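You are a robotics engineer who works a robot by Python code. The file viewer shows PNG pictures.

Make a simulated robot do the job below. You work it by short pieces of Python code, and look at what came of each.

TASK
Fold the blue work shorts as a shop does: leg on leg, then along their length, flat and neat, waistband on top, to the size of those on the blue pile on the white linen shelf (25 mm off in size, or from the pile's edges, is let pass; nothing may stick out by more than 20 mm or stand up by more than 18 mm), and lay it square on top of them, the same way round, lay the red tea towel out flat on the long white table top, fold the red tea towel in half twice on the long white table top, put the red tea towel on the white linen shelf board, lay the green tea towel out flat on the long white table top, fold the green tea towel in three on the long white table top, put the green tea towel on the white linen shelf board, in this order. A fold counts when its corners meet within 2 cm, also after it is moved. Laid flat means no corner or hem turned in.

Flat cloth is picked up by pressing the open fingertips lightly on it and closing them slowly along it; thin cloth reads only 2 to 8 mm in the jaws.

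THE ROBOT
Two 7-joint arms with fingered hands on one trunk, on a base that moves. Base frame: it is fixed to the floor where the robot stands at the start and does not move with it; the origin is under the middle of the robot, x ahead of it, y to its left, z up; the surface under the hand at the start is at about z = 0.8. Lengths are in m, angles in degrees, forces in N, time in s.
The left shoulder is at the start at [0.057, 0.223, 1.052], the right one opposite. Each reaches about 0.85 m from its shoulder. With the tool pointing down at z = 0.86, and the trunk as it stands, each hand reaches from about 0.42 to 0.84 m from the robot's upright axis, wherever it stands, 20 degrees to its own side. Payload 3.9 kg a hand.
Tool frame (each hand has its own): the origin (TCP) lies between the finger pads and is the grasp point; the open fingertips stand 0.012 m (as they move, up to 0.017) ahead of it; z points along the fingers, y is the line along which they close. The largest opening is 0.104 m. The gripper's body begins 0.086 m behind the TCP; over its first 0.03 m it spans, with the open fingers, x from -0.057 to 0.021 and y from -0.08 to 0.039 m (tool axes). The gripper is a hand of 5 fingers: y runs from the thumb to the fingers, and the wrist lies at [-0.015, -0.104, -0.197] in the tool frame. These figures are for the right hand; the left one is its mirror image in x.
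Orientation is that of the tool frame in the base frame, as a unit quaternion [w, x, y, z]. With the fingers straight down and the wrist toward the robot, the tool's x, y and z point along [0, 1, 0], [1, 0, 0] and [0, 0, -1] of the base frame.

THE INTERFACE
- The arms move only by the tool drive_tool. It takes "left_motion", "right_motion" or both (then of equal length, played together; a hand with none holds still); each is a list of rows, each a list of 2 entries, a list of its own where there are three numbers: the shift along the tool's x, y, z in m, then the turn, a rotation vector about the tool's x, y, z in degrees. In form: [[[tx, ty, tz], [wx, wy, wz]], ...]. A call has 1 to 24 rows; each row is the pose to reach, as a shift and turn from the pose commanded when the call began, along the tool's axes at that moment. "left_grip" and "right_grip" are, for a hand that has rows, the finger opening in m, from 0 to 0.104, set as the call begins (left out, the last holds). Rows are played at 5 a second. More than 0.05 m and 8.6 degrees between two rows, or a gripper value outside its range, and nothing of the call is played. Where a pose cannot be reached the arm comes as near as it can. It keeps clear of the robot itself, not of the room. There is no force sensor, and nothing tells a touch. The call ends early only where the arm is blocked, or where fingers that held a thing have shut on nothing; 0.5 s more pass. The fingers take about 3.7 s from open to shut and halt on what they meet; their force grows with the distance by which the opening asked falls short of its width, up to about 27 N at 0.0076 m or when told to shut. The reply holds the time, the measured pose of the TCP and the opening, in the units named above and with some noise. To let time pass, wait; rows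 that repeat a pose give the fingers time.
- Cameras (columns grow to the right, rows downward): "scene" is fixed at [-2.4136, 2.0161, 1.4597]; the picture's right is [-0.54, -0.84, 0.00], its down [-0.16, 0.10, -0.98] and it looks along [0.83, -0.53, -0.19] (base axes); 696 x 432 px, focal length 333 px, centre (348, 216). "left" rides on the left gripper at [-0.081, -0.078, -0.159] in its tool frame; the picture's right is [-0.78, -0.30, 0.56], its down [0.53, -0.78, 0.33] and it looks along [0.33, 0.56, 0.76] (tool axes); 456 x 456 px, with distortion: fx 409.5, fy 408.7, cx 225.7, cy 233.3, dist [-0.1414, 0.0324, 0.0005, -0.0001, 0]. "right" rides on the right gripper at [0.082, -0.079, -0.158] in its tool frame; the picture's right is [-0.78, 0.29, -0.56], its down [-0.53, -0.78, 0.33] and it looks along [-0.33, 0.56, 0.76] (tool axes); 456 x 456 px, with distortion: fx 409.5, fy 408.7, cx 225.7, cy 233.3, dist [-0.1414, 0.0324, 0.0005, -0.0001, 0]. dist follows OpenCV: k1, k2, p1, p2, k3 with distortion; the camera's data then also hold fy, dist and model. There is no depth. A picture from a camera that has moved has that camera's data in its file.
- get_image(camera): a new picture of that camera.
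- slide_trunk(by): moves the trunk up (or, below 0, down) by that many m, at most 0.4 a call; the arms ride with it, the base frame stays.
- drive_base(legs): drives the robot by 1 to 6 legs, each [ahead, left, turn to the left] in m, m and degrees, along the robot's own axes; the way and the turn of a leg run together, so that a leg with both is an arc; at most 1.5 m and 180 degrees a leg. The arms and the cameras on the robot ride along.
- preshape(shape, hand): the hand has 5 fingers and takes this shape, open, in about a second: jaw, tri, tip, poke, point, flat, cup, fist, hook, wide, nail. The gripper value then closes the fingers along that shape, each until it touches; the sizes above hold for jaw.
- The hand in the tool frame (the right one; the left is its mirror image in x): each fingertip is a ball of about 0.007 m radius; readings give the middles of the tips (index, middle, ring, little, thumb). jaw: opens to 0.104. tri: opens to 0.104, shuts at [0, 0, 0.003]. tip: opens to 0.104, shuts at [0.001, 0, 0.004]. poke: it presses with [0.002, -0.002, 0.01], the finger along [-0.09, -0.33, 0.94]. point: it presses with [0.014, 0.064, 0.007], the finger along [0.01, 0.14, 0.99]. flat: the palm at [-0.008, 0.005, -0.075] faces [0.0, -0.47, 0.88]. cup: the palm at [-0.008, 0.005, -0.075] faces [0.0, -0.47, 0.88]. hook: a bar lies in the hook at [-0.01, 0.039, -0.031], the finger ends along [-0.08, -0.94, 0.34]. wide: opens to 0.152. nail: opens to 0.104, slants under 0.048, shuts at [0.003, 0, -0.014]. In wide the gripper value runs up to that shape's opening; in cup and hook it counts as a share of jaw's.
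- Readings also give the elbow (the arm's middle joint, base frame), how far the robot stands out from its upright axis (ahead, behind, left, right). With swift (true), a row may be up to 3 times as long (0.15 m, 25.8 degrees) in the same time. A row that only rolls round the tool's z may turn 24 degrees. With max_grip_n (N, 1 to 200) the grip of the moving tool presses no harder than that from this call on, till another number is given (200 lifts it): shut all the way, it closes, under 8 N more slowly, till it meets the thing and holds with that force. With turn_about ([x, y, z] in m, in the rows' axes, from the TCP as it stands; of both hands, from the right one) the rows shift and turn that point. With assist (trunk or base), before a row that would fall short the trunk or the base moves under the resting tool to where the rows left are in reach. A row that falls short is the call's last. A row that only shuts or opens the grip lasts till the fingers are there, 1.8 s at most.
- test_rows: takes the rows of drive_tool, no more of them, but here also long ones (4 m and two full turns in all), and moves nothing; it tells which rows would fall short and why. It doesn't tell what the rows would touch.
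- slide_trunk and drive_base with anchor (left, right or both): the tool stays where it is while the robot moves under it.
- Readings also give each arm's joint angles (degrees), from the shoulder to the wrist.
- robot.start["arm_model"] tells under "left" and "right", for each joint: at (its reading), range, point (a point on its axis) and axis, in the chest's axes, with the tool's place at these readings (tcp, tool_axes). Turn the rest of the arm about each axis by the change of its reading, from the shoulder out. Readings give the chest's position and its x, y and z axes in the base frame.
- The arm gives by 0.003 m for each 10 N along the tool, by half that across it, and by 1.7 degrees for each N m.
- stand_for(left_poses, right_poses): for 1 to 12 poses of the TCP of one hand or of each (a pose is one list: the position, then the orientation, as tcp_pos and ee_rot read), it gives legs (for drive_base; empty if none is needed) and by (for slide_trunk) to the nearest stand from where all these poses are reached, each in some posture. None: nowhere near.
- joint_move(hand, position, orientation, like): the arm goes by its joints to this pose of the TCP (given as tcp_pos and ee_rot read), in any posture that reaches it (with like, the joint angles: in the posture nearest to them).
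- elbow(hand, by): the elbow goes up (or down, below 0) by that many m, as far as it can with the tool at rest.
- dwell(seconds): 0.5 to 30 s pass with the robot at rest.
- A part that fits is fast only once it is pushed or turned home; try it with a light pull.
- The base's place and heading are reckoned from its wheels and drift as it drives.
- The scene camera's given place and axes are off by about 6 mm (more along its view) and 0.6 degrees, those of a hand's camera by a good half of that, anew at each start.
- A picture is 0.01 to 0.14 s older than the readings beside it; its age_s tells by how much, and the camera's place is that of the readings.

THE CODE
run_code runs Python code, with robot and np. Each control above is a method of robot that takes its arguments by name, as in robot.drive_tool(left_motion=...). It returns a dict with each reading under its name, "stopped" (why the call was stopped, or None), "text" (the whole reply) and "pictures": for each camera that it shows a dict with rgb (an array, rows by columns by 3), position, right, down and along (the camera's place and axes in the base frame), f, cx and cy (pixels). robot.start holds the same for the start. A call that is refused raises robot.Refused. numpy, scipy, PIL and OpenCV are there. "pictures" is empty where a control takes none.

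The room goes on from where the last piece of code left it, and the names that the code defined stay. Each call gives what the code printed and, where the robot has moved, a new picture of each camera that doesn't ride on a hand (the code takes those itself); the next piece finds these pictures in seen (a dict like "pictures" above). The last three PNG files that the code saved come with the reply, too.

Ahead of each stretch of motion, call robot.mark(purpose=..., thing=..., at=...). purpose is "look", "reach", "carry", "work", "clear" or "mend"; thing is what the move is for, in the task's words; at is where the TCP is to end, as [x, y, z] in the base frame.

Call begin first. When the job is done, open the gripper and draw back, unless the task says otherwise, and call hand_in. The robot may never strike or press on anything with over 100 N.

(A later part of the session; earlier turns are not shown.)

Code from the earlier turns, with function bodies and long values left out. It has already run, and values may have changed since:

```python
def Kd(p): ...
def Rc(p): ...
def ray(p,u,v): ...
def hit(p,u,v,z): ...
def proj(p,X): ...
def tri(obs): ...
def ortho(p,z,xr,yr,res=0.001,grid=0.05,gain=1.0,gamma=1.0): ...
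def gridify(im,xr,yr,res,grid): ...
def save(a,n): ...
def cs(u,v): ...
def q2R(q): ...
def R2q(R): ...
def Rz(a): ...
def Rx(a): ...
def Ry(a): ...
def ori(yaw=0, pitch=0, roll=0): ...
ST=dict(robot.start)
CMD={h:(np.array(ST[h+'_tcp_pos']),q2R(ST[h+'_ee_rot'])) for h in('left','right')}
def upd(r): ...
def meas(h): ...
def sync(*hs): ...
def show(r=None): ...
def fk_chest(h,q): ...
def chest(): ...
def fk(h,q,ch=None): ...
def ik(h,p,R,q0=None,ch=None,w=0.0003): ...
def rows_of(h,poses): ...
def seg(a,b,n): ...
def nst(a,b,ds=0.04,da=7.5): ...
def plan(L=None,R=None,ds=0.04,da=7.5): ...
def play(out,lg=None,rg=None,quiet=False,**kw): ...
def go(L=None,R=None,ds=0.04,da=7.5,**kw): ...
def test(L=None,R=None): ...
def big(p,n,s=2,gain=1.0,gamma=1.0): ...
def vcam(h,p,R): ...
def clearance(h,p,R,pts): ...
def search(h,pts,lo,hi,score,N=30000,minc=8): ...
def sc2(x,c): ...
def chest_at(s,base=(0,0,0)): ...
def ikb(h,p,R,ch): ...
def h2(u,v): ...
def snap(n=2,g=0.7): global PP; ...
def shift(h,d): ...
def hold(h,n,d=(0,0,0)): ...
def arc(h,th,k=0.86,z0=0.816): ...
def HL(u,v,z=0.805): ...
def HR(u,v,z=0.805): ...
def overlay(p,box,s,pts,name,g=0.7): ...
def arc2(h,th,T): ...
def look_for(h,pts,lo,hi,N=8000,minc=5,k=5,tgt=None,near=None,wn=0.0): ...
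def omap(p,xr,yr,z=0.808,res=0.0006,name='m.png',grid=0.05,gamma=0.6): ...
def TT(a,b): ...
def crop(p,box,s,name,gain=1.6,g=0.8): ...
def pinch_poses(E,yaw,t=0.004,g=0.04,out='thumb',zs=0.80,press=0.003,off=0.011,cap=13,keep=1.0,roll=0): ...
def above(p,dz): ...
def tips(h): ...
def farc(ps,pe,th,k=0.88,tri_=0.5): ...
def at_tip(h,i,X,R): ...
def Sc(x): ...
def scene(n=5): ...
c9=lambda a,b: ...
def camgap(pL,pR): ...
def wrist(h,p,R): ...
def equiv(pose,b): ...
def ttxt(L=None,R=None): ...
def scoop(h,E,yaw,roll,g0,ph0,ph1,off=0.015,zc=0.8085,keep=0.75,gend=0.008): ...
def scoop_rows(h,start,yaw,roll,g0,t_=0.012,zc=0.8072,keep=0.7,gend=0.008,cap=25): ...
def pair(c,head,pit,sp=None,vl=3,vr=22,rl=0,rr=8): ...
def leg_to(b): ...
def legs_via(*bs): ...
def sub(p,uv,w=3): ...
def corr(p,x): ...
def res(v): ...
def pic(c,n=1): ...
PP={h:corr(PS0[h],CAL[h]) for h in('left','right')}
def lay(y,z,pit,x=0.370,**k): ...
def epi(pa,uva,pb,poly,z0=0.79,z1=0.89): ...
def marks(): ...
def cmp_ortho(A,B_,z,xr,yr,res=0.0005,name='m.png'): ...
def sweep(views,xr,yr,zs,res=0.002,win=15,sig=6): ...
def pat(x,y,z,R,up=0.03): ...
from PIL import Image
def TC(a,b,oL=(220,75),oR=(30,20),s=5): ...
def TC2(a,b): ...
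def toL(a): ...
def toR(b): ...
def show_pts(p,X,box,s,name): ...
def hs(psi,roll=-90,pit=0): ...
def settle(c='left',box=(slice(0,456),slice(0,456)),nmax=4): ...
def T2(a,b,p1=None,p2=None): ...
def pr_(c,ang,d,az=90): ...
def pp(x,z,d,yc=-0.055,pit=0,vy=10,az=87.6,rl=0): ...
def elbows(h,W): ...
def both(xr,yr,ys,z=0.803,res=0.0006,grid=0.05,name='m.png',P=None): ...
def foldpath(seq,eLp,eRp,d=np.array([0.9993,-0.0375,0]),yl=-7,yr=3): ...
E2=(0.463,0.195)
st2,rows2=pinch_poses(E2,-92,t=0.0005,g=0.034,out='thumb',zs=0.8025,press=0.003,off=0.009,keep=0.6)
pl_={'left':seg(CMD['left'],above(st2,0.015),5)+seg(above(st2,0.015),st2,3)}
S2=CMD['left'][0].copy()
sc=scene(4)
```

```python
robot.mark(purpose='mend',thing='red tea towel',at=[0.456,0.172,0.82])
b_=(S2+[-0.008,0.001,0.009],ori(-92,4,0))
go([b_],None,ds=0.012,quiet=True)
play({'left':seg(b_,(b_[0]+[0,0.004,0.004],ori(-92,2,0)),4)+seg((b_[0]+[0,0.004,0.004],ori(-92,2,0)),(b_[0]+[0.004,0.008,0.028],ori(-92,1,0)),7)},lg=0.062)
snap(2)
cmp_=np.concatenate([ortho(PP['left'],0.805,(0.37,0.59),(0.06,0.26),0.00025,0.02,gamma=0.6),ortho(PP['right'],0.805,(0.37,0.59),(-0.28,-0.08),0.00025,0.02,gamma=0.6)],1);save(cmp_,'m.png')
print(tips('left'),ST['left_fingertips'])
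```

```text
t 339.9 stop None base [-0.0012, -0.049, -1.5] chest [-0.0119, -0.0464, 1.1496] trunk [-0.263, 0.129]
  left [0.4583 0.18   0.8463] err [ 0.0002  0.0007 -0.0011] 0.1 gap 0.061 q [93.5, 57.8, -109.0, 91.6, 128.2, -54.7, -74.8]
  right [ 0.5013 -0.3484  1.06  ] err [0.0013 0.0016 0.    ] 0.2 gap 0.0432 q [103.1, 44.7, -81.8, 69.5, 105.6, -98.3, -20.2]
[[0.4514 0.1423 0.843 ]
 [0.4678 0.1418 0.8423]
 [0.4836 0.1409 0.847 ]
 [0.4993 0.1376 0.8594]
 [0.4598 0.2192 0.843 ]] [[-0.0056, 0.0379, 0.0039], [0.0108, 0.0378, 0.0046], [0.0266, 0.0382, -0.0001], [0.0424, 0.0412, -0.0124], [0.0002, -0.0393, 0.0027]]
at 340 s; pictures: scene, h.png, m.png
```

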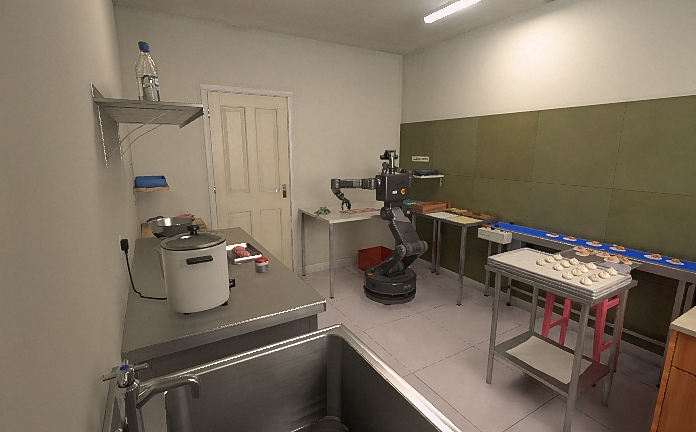

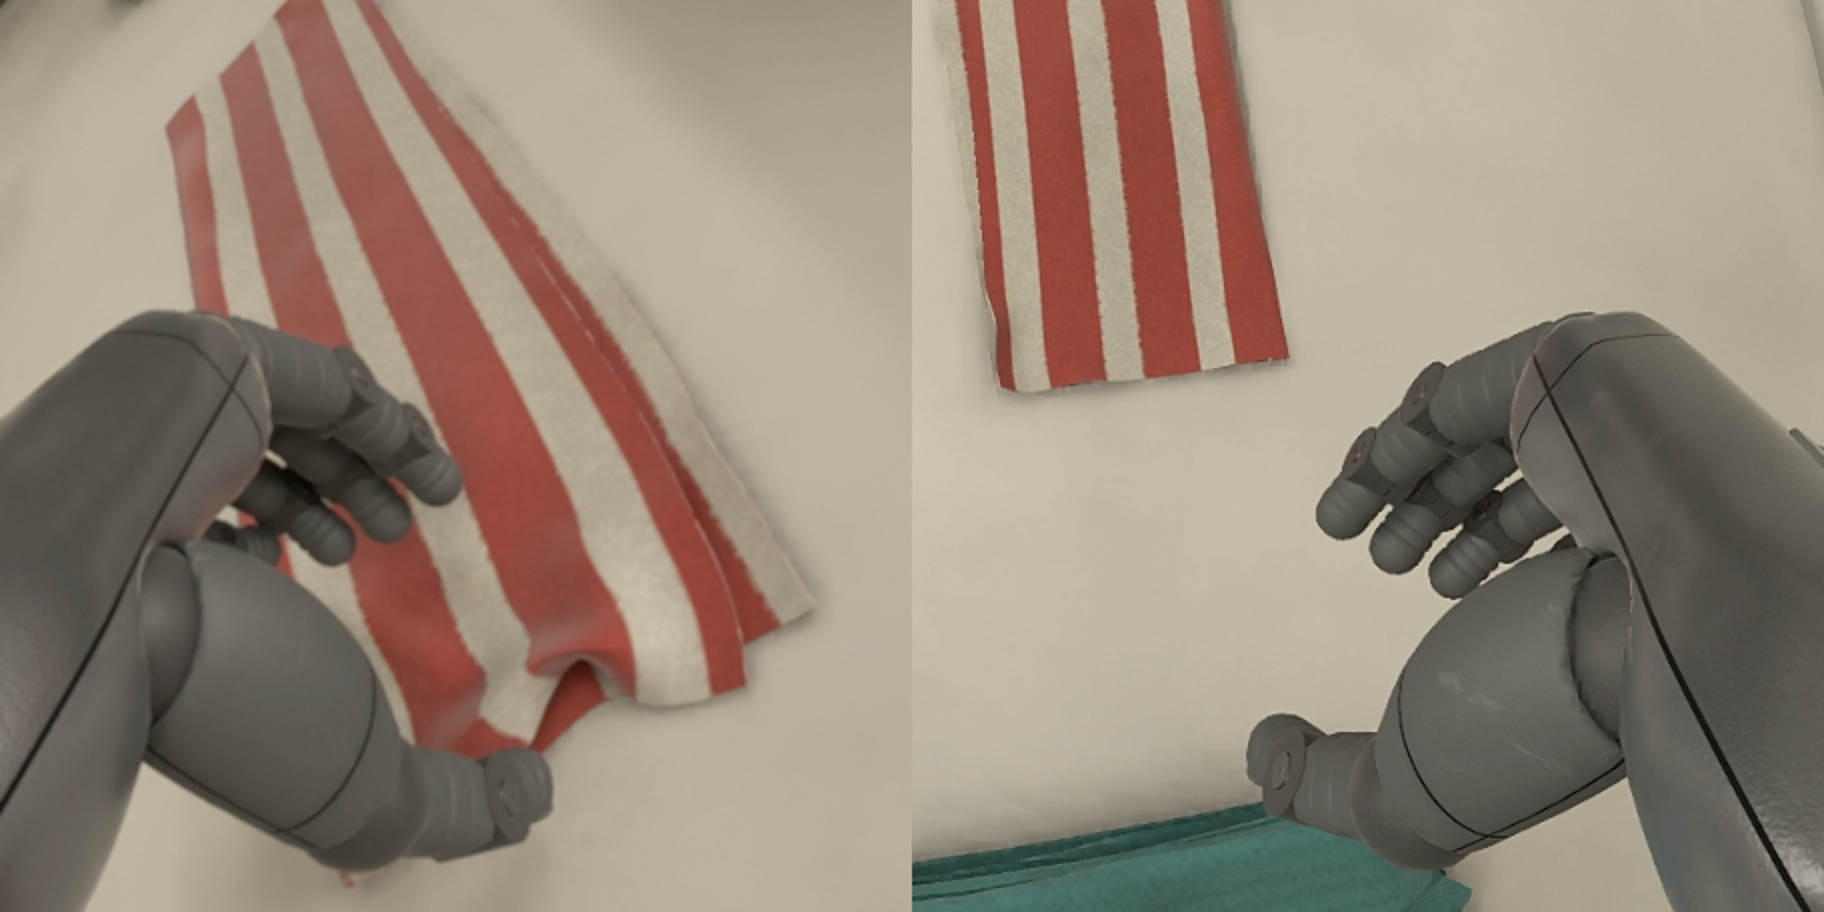

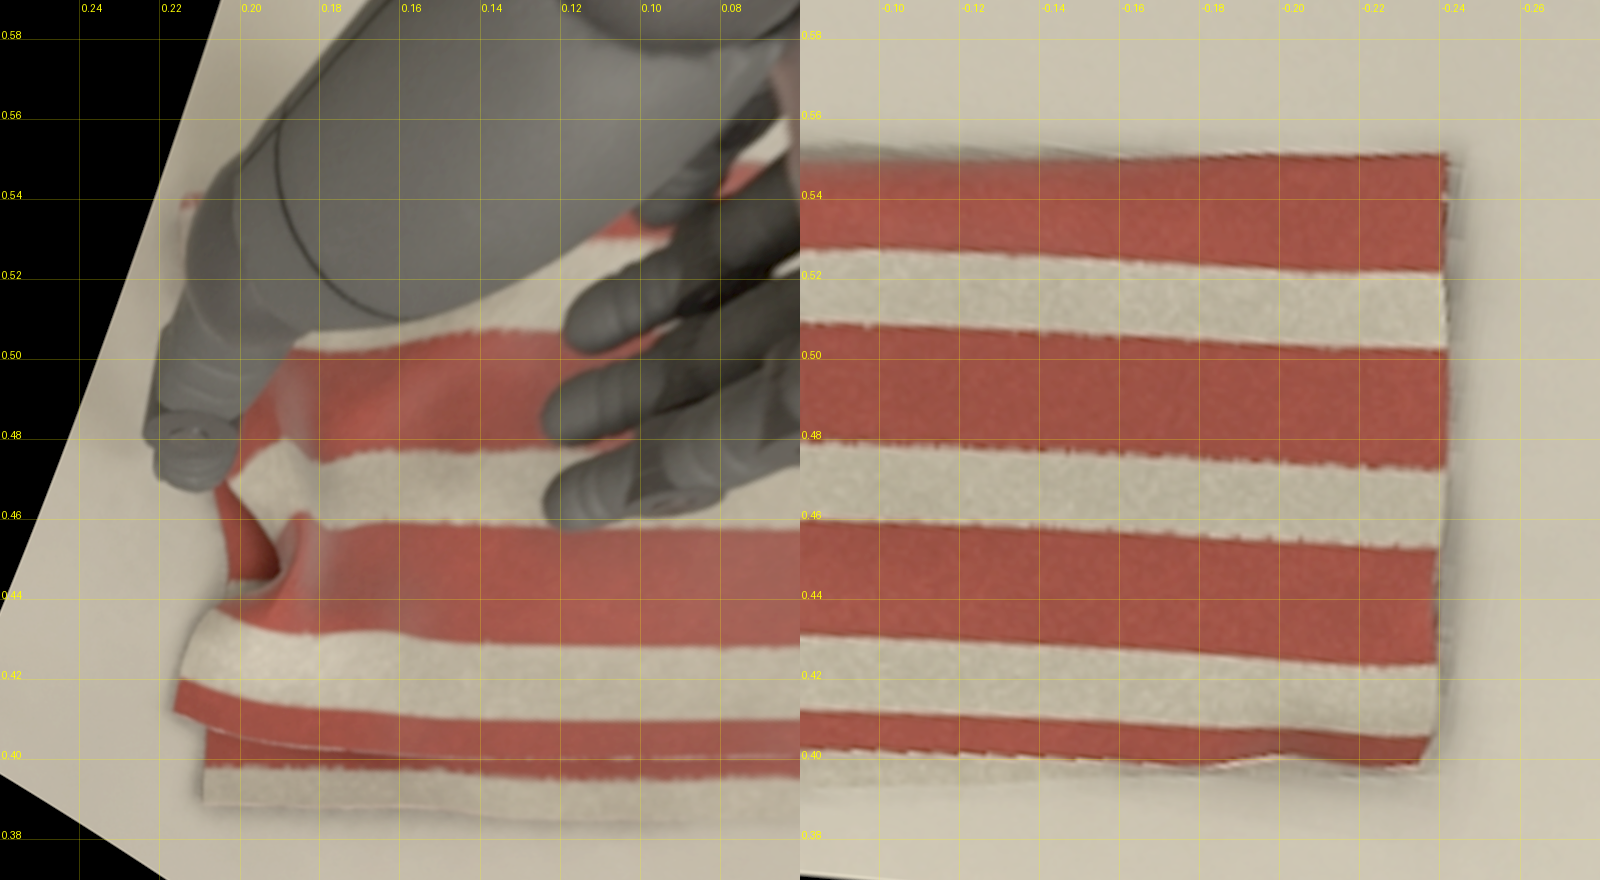

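```python
def level(h,c,yaw,g,zc=0.8078,t=-0.0005,roll=0):
    """pose with thumb and fingers level (fingers t higher); zc = commanded height of the thumb tip's middle"""
    ph=np.degrees(np.arcsin((t+0.0012)/(g+0.015)));R=ori(yaw,ph,roll)
    th=R@np.array([0,-(g/2+0.008),0.003]);return (np.array([c[0],c[1],zc-th[2]]),R)
p0=level('left',(0.4505,0.197),-2,0.034);p1=level('left',(0.4445,0.197),-2,0.046)
mid=(np.array([0.455,0.19,0.86]),ori(-45,2,0))
print(ttxt([mid,above(p0,0.03),p0],None)[:40])
robot.mark(purpose='mend',thing='red tea towel',at=p0[0].round(3).tolist())
go([mid,above(p0,0.035)],None,da=8.3,lg=0.034,quiet=True)
snap(2);Pm=dict(PP);print(tips('left'))
omap(PP['left'],(0.37,0.57),(0.06,0.26),z=0.805,res=0.00025,grid=0.02)
```

```text
every row is in reach
[[0.4748 0.1913 0.8405]
 [0.4757 0.2079 0.8416]
 [0.4767 0.2234 0.8446]
 [0.4792 0.2388 0.857 ]
 [0.4268 0.1985 0.8408]]
at 343 s; pictures: scene, h.png, m.png
```

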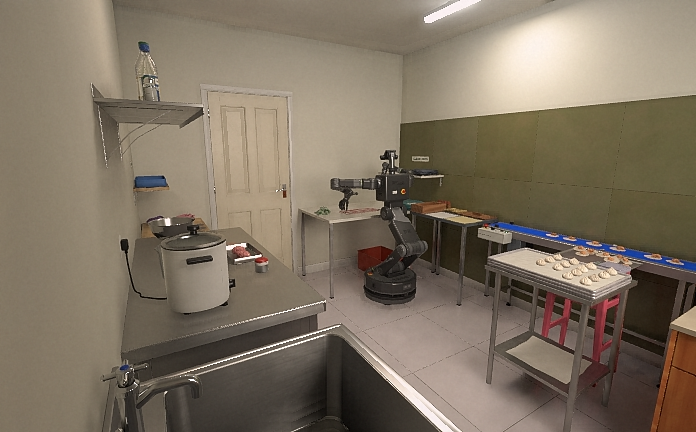

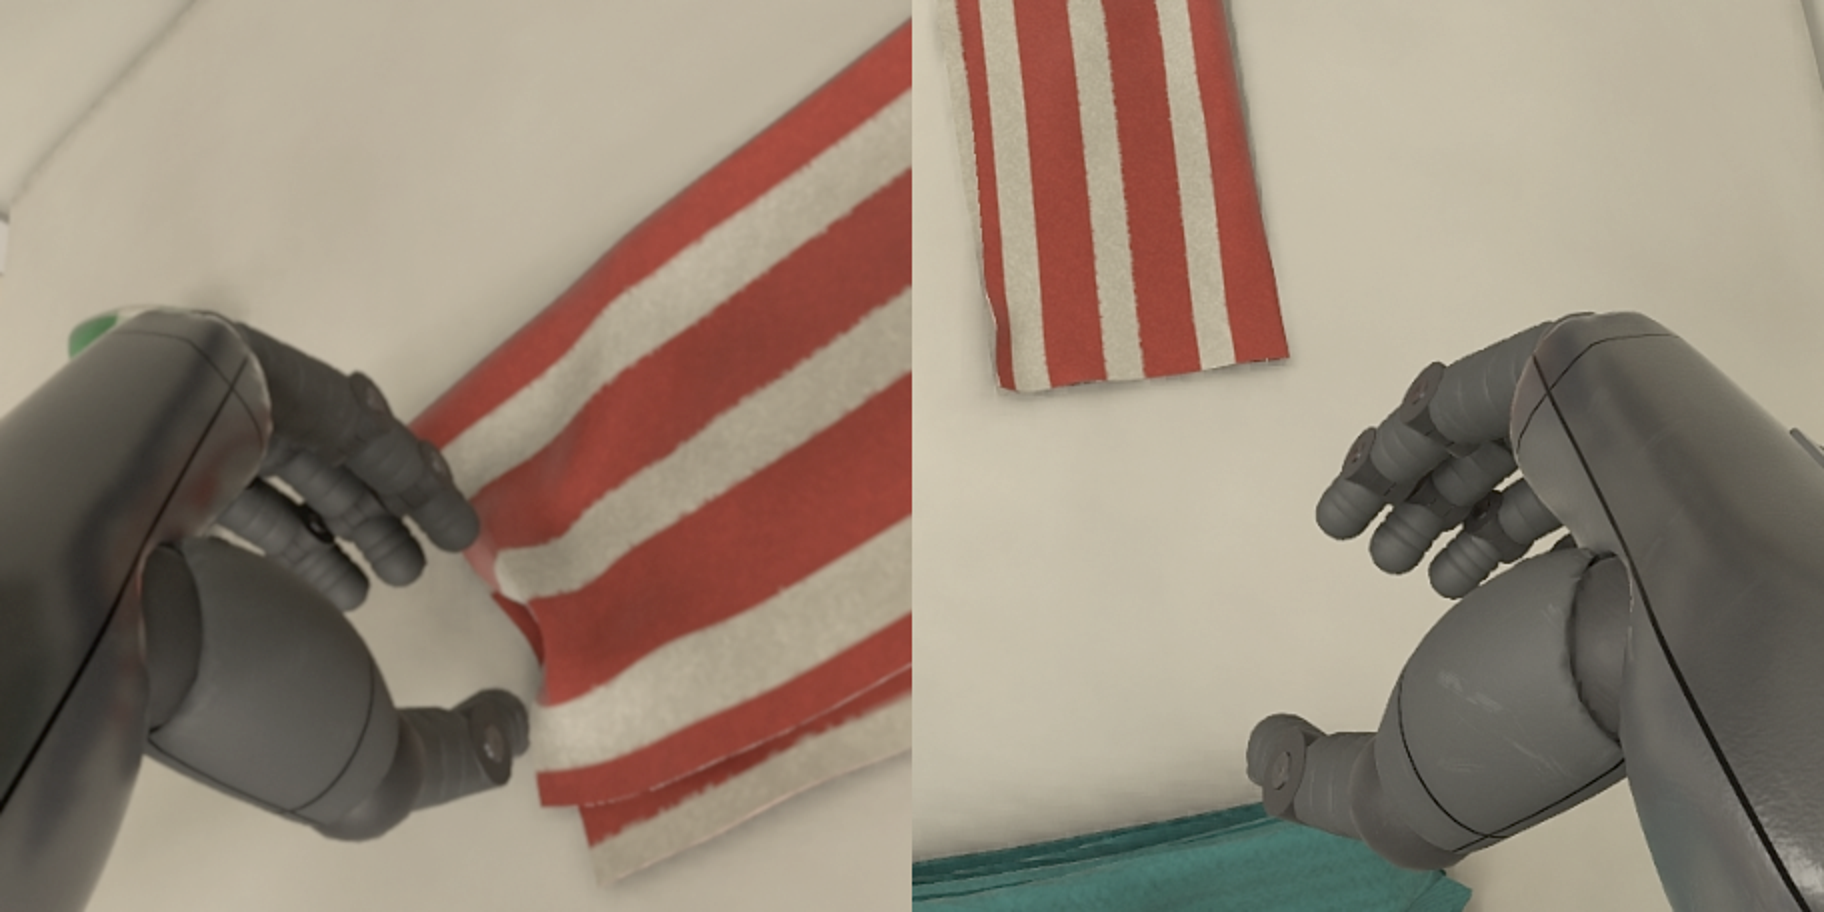

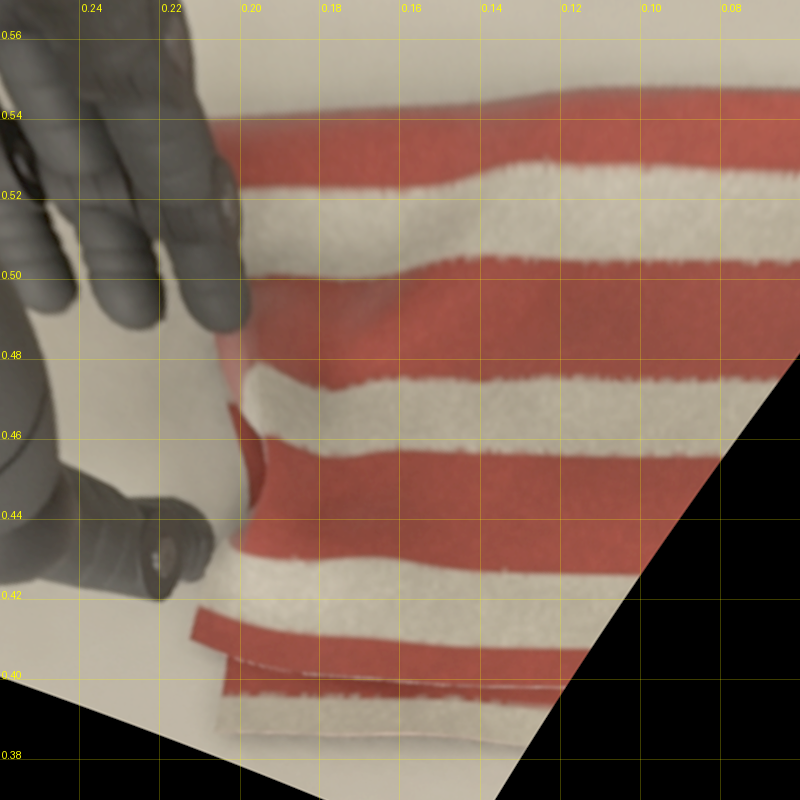

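```python
show()
p0=level('left',(0.449,0.192),-2,0.034);p1=level('left',(0.4425,0.192),-2,0.047)
robot.mark(purpose='mend',thing='red tea towel',at=p1[0].round(3).tolist())
go([above(p0,0.012),p0],None,ds=[0.015,0.005],quiet=True)
print(tips('left'))
play({'left':seg(p0,p1,3)+[p1]},lg=0.047,quiet=True)
print(tips('left'))
go([above(p1,0.01),(p1[0]+[-0.015,0.0,0.04],p1[1])],None,ds=[0.01,0.02])
snap(2)
omap(PP['left'],(0.37,0.57),(0.06,0.26),z=0.805,res=0.00025,grid=0.02)
```

```text
t 342.7 stop None base [-0.0013, -0.049, -1.5] chest [-0.0122, -0.0465, 1.1485] trunk [-0.263, 0.129]
  left [0.451  0.1978 0.8448] err [ 0.0005  0.0008 -0.0014] 0.2 gap 0.034 q [96.5, 65.1, -115.7, 124.3, 38.0, -56.7, 79.3]
  right [ 0.5012 -0.3484  1.0596] err [ 0.0012  0.0016 -0.0004] 0.2 gap 0.0432 q [103.2, 44.6, -81.8, 69.4, 105.6, -98.4, -20.3]
[[0.4735 0.1848 0.8096]
 [0.4745 0.2014 0.8107]
 [0.4756 0.217  0.8137]
 [0.4782 0.2323 0.8261]
 [0.4236 0.193  0.8105]]
[[0.4762 0.1849 0.8104]
 [0.4764 0.2013 0.8097]
 [0.4774 0.2179 0.8144]
 [0.4791 0.2331 0.8255]
 [0.4139 0.1915 0.8103]]
t 346.6 stop None base [-0.0013, -0.0489, -1.5] chest [-0.0122, -0.0464, 1.1485] trunk [-0.263, 0.129]
  left [0.4281 0.1923 0.8499] err [ 0.0006  0.0003 -0.0013] 0.2 gap 0.046 q [94.8, 67.1, -113.6, 129.3, 36.4, -60.2, 80.3]
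  right [ 0.5015 -0.3484  1.06  ] err [0.0015 0.0016 0.    ] 0.2 gap 0.0432 q [103.2, 44.5, -81.8, 69.2, 105.6, -98.5, -20.3]
at 347 s; pictures: scene, h.png, m.png
```

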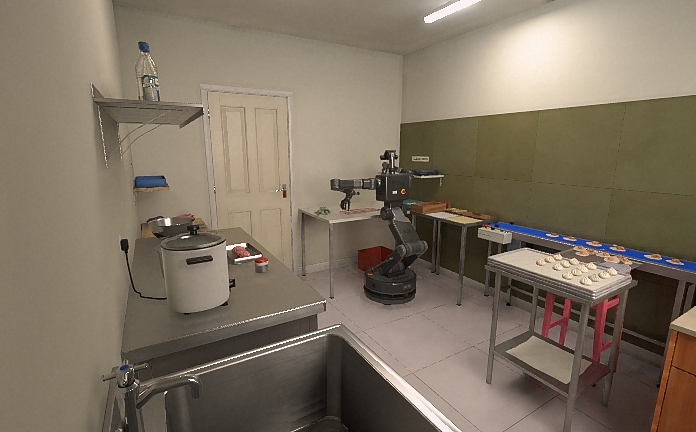

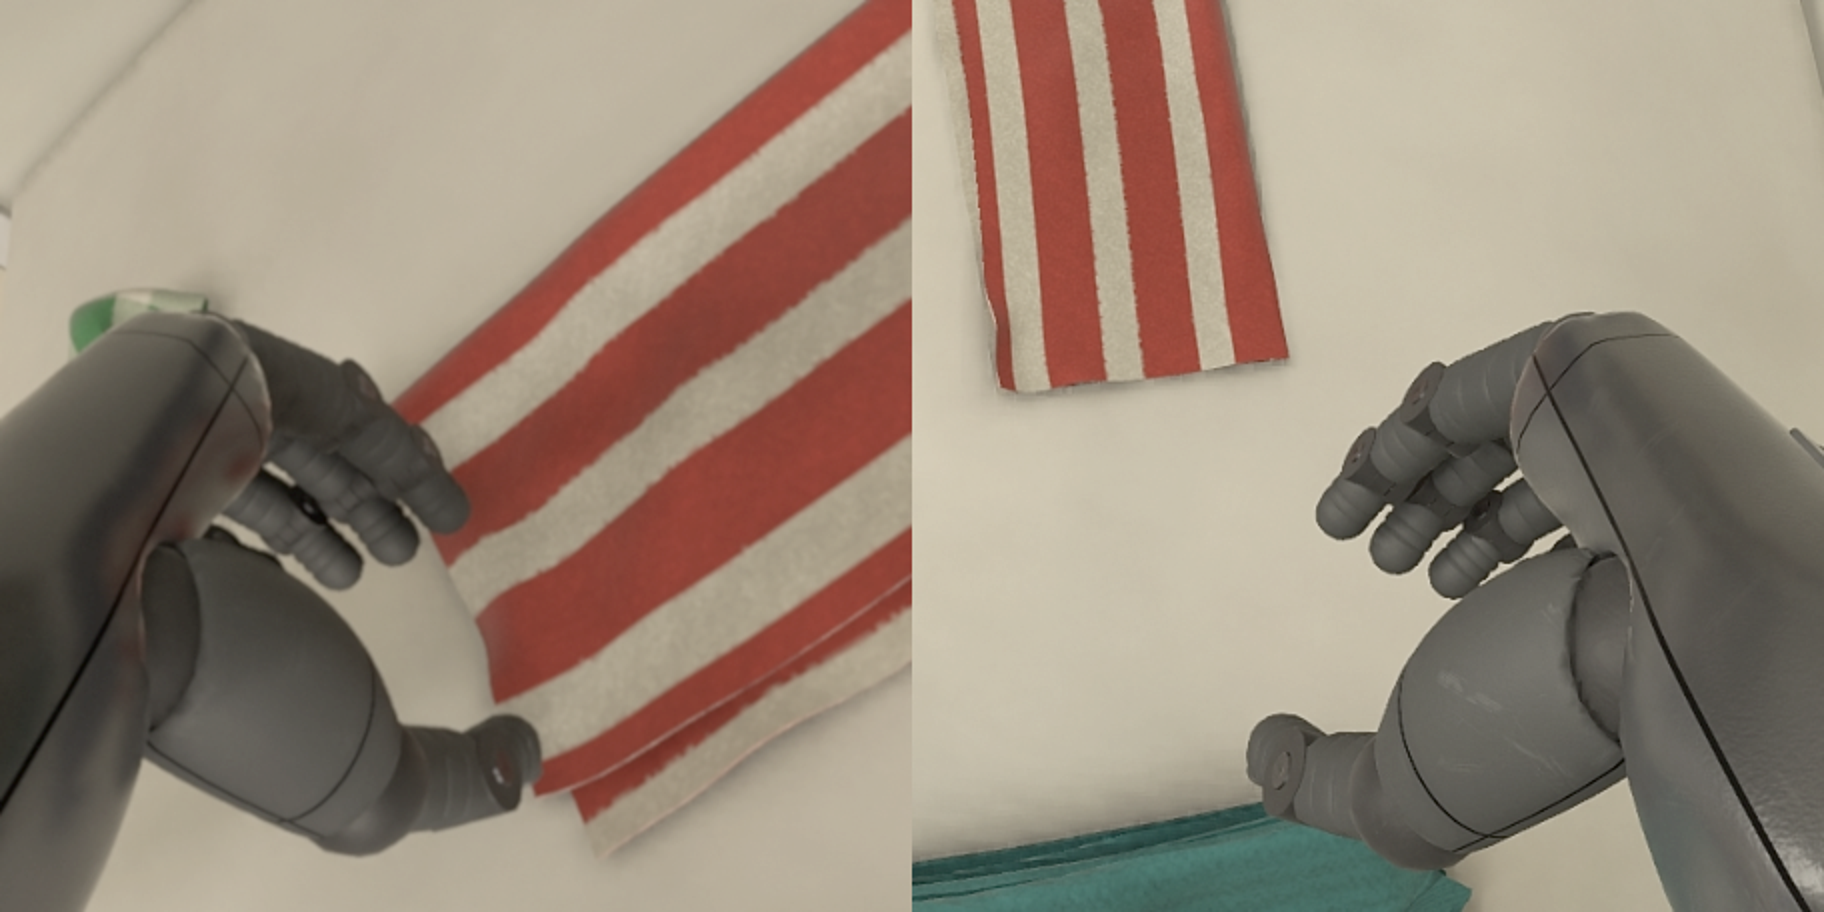

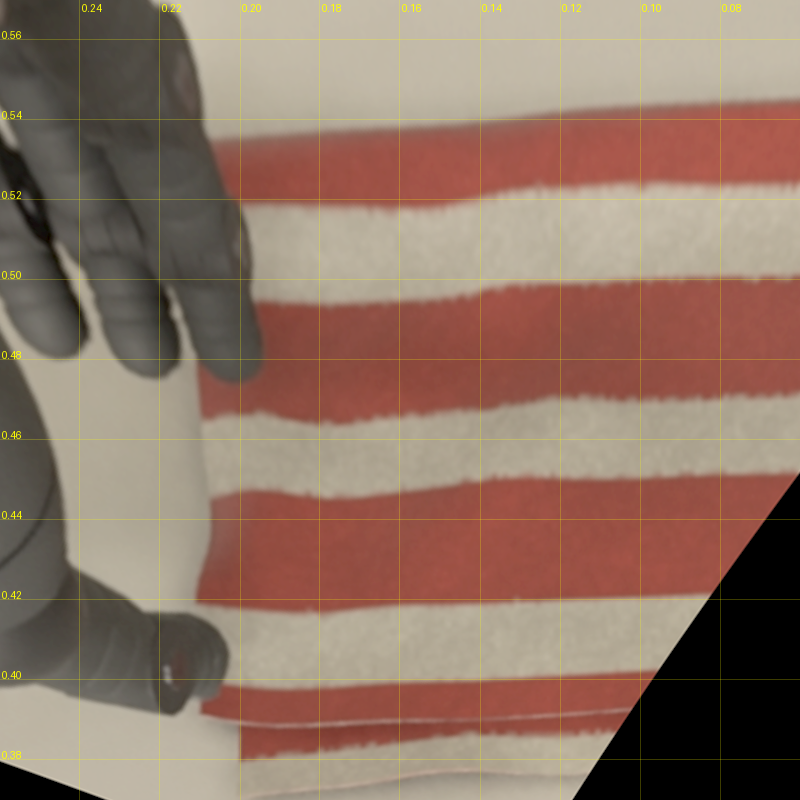

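```python
cAt=HL(536,796,0.8055);cCt=HL(607,857,0.803);print(cAt,cCt,HL(573,793,0.803))
stA,rowsA=pinch_poses((0.403,0.2105),-60,t=0.0005,g=0.027,out='thumb',zs=0.8025,press=0.003,off=0.012,keep=0.9)
print(stA[0],rowsA[-1][0],ttxt([above(stA,0.02),stA],None)[:30])
robot.mark(purpose='mend',thing='red tea towel',at=stA[0].round(3).tolist())
go([above(stA,0.025)],None,da=8.3,lg=0.027,quiet=True)
snap(2);print(tips('left'))
omap(PP['left'],(0.34,0.54),(0.06,0.26),z=0.805,res=0.00025,grid=0.02)
```

```text
[0.3915 0.2096 0.8055] [0.3704 0.1988 0.803 ] [0.3883 0.2006 0.803 ]
[0.40767745 0.20239842 0.81036778] [0.4127641  0.19358808 0.8103827 ] every row is in reach
[[0.4137 0.1821 0.831 ]
 [0.4287 0.1901 0.8305]
 [0.443  0.1986 0.8345]
 [0.4566 0.2048 0.8467]
 [0.3981 0.2209 0.8301]]
at 348 s; pictures: scene, h.png, m.png
```

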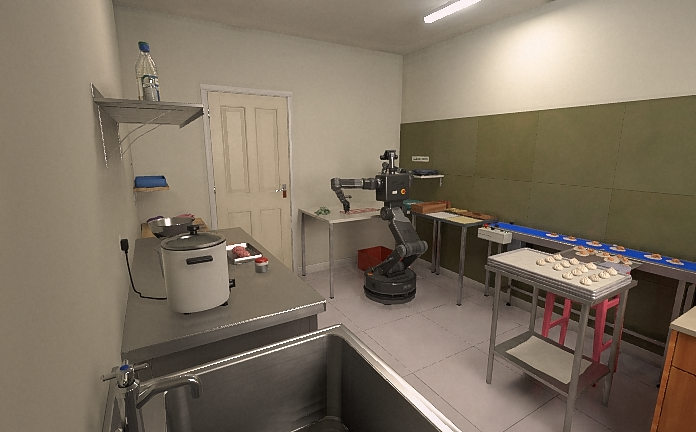

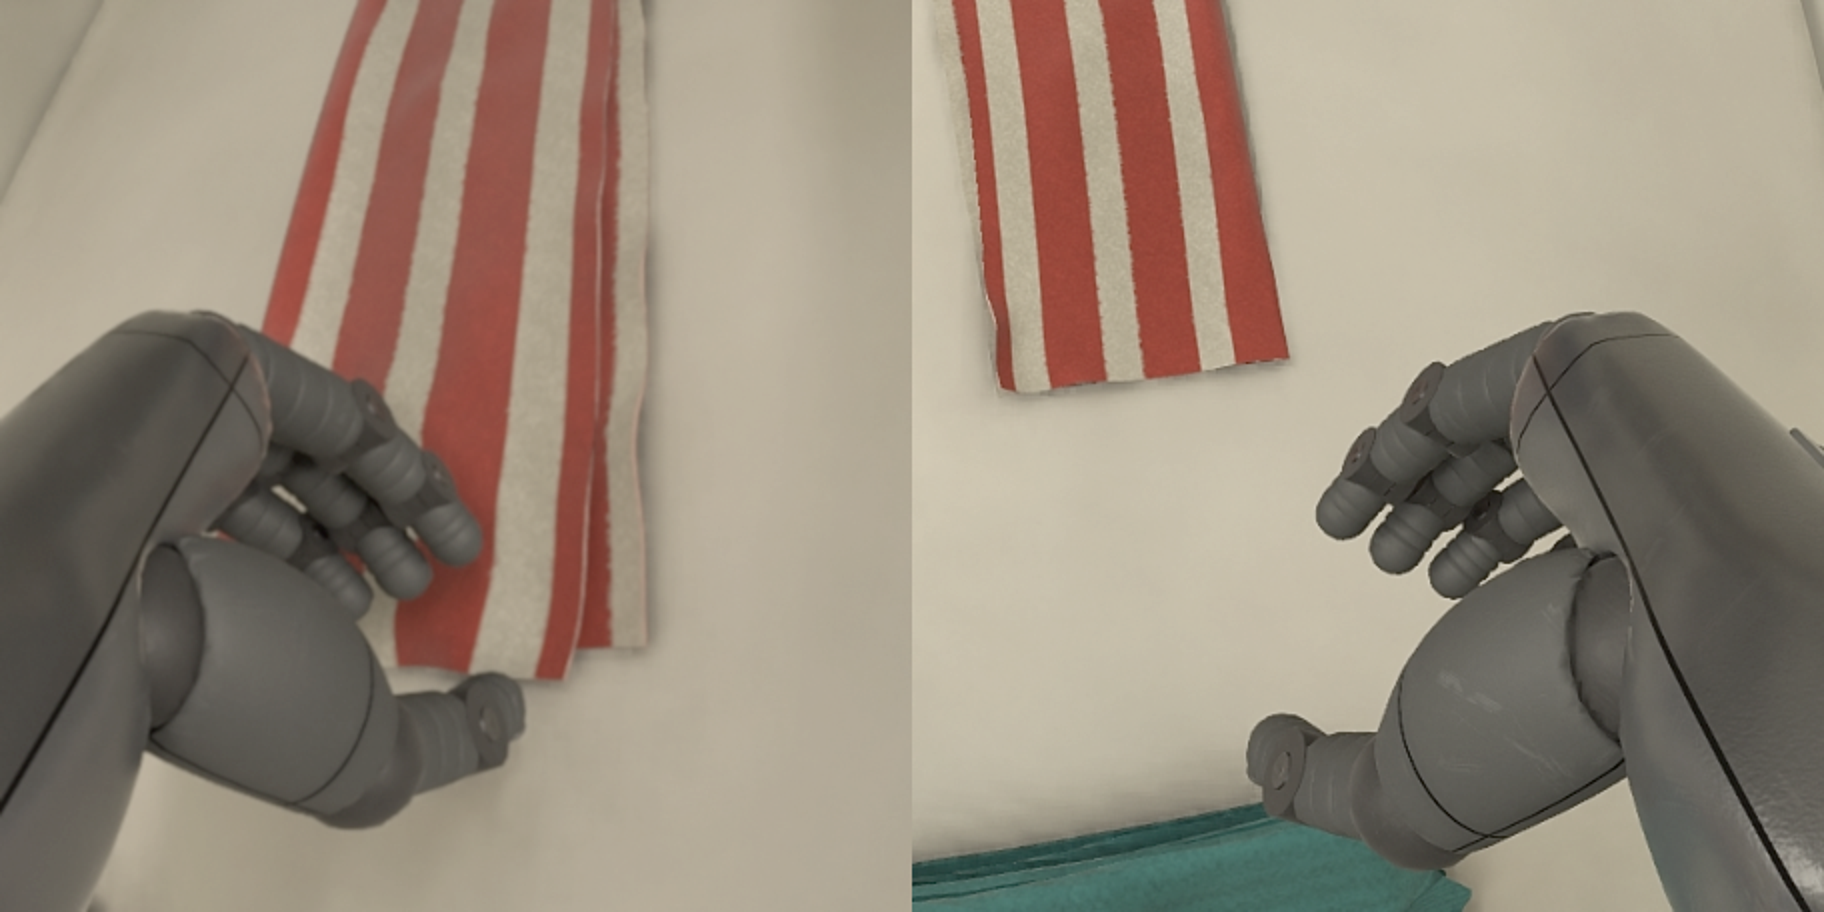

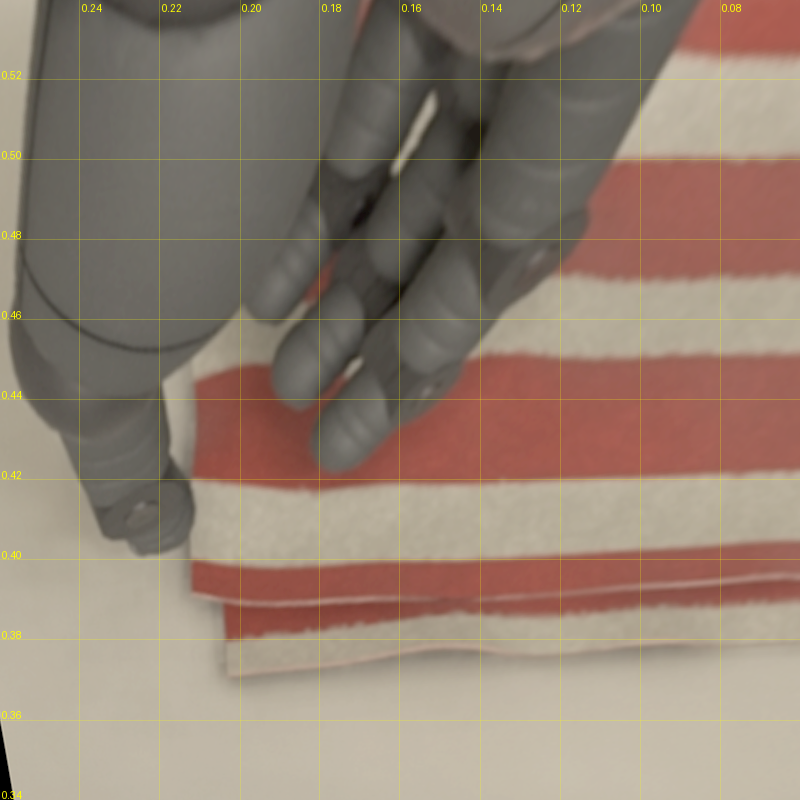

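```python
stA,rowsA=pinch_poses((0.4035,0.2115),-60,t=0.0005,g=0.027,out='thumb',zs=0.8025,press=0.003,off=0.012,keep=0.9)
go([above(stA,0.008),stA],None,ds=[0.017,0.004],quiet=True)
print(tips('left'))
play({'left':rowsA+[rowsA[-1]]*2},lg=0.0,max_grip_n=10)
SA=CMD['left'][0].copy()
snap(1);Image.open('h.png').save('h0.png')
go([(SA+[0.012,-0.008,0.028],ori(-60,4,0))],None,ds=0.012)
snap(1)
```

```text
[[0.4139 0.1826 0.8103]
 [0.4288 0.1917 0.8104]
 [0.4432 0.1991 0.8138]
 [0.4568 0.2054 0.826 ]
 [0.398  0.2222 0.8093]]
t 351.7 stop None base [-0.0013, -0.049, -1.5] chest [-0.0132, -0.0466, 1.1485] trunk [-0.263, 0.129]
  left [0.4149 0.1951 0.8139] err [0.0016 0.0005 0.0035] 0.4 gap 0.0 q [97.1, 72.0, -122.6, 112.0, 105.8, -23.9, -36.4]
  right [ 0.5005 -0.3486  1.0602] err [0.0005 0.0014 0.0002] 0.2 gap 0.0432 q [103.2, 44.5, -81.8, 69.3, 105.6, -98.5, -20.3]
t 353.0 stop None base [-0.0012, -0.049, -1.5] chest [-0.012, -0.0463, 1.1485] trunk [-0.263, 0.129]
  left [0.4257 0.1872 0.837 ] err [ 0.0004  0.0006 -0.0014] 0.3 gap 0.0 q [100.4, 70.7, -121.2, 112.4, 104.0, -27.9, -31.1]
  right [ 0.5014 -0.3483  1.0602] err [0.0014 0.0017 0.0002] 0.2 gap 0.0432 q [103.2, 44.6, -81.7, 69.4, 105.6, -98.5, -20.3]
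at 354 s; pictures: scene, h0.png, h.png
```

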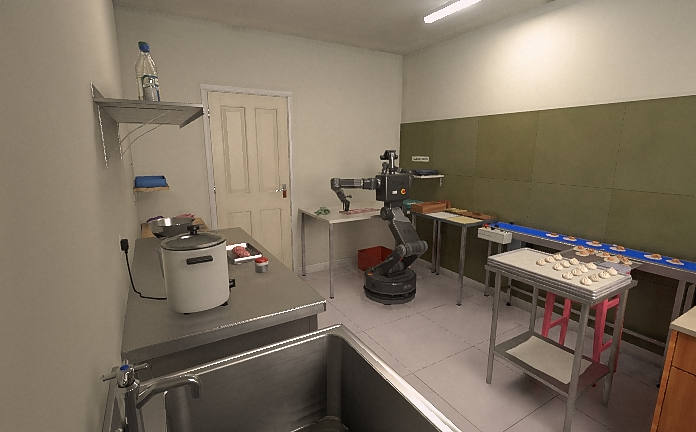

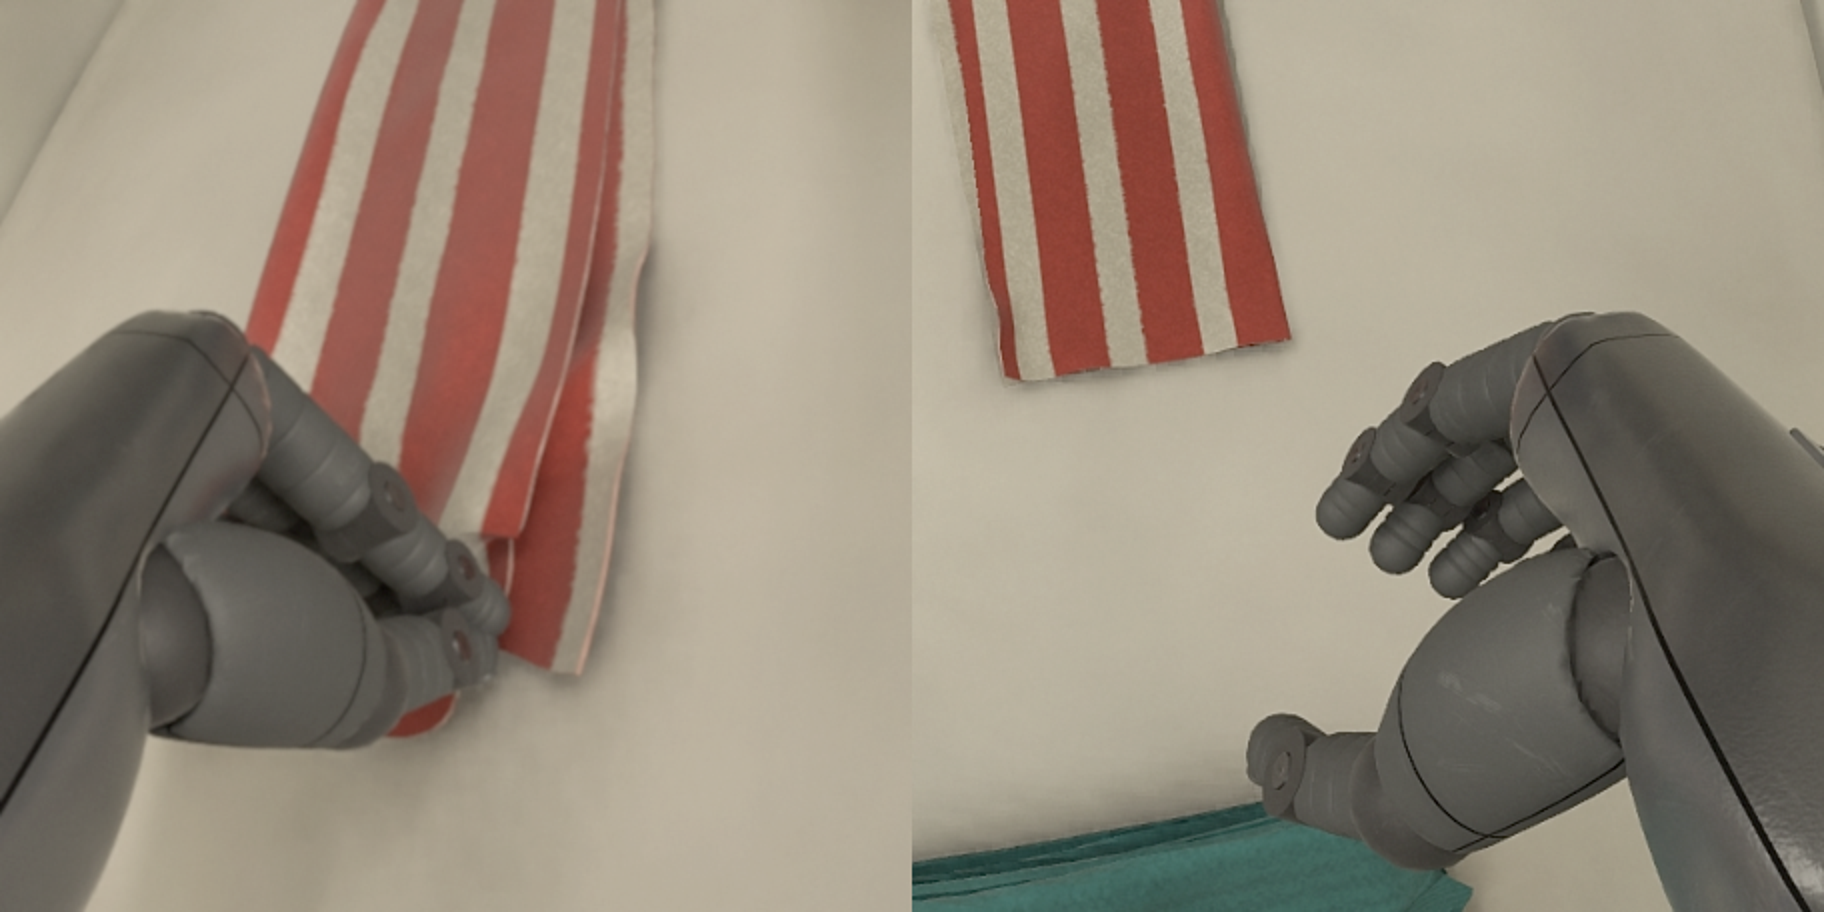

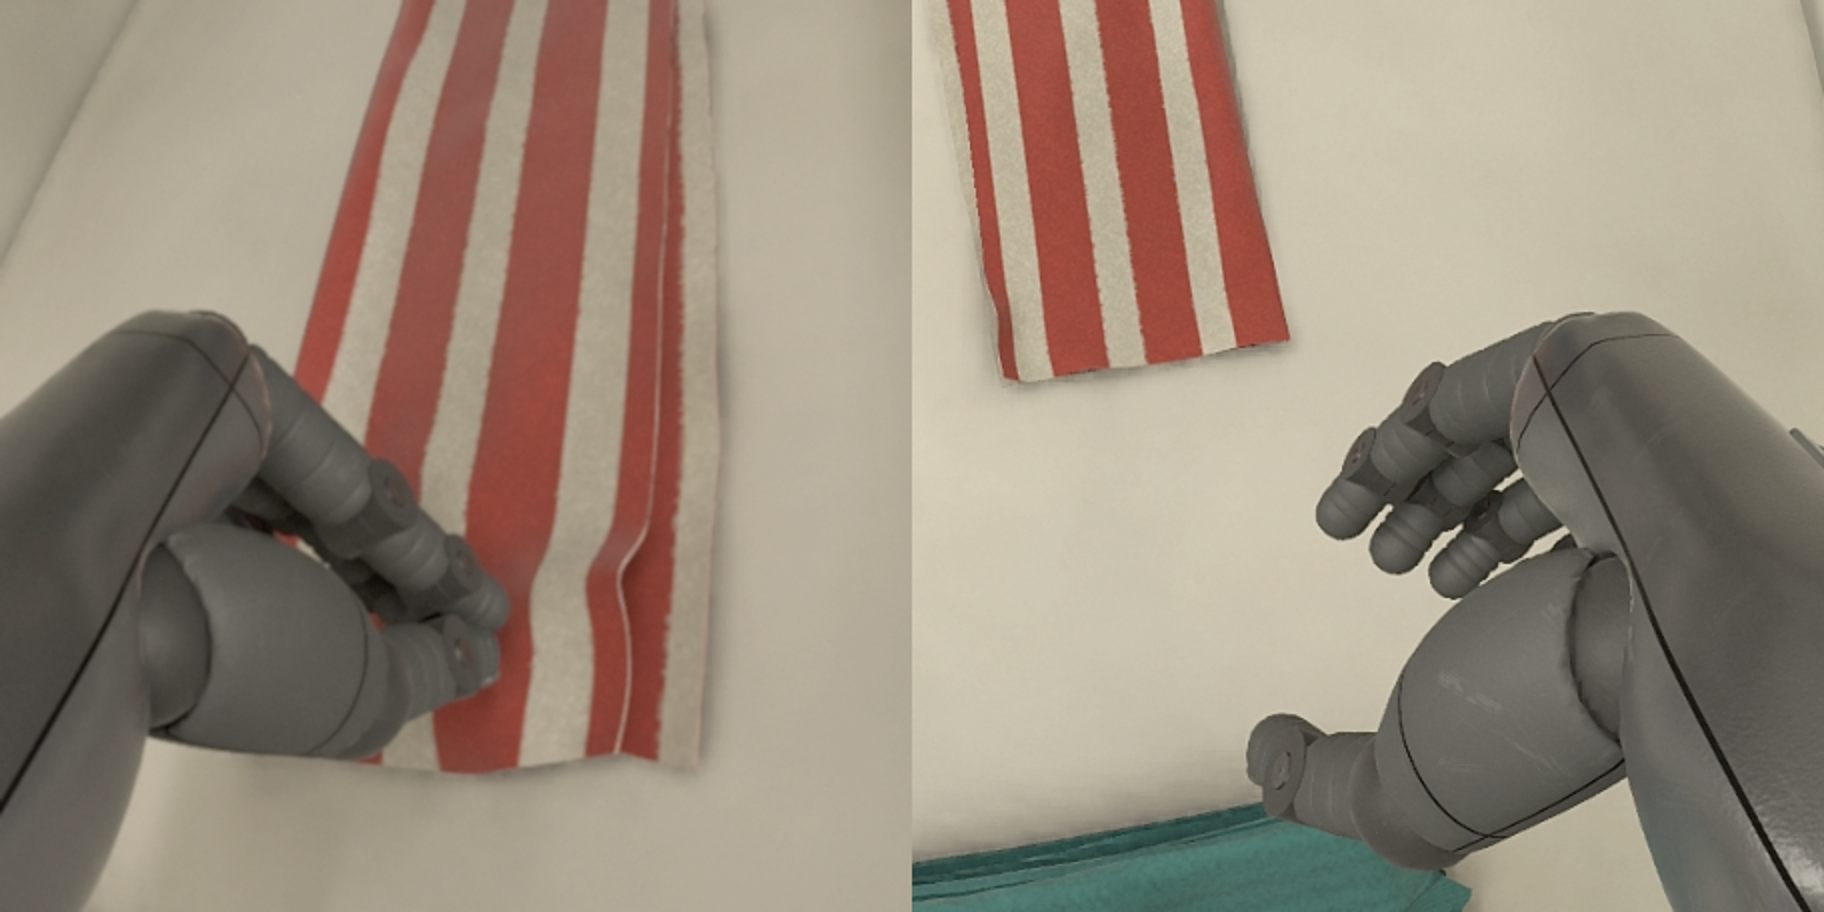

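```python
snap(3)
print('A',HL(621,753,0.8055),'C',HL(697,769,0.803),HL(657,760,0.803),'edge',HL(519,767,0.805),HL(440,771,0.805),HL(383,764,0.805))
cmp_=np.concatenate([ortho(PP['left'],0.805,(0.34,0.59),(0.0,0.26),0.0003,0.02,gamma=0.6),ortho(PP['right'],0.805,(0.34,0.59),(-0.26,0.0),0.0003,0.02,gamma=0.6)],1);save(cmp_,'m.png')
```

```text
A [0.3922 0.2119 0.8055] C [0.3747 0.2134 0.803 ] [0.3843 0.2124 0.803 ] edge [0.4192 0.2181 0.805 ] [0.443  0.2221 0.805 ] [0.4628 0.2228 0.805 ]
at 358 s; pictures: h.png, m.png
```

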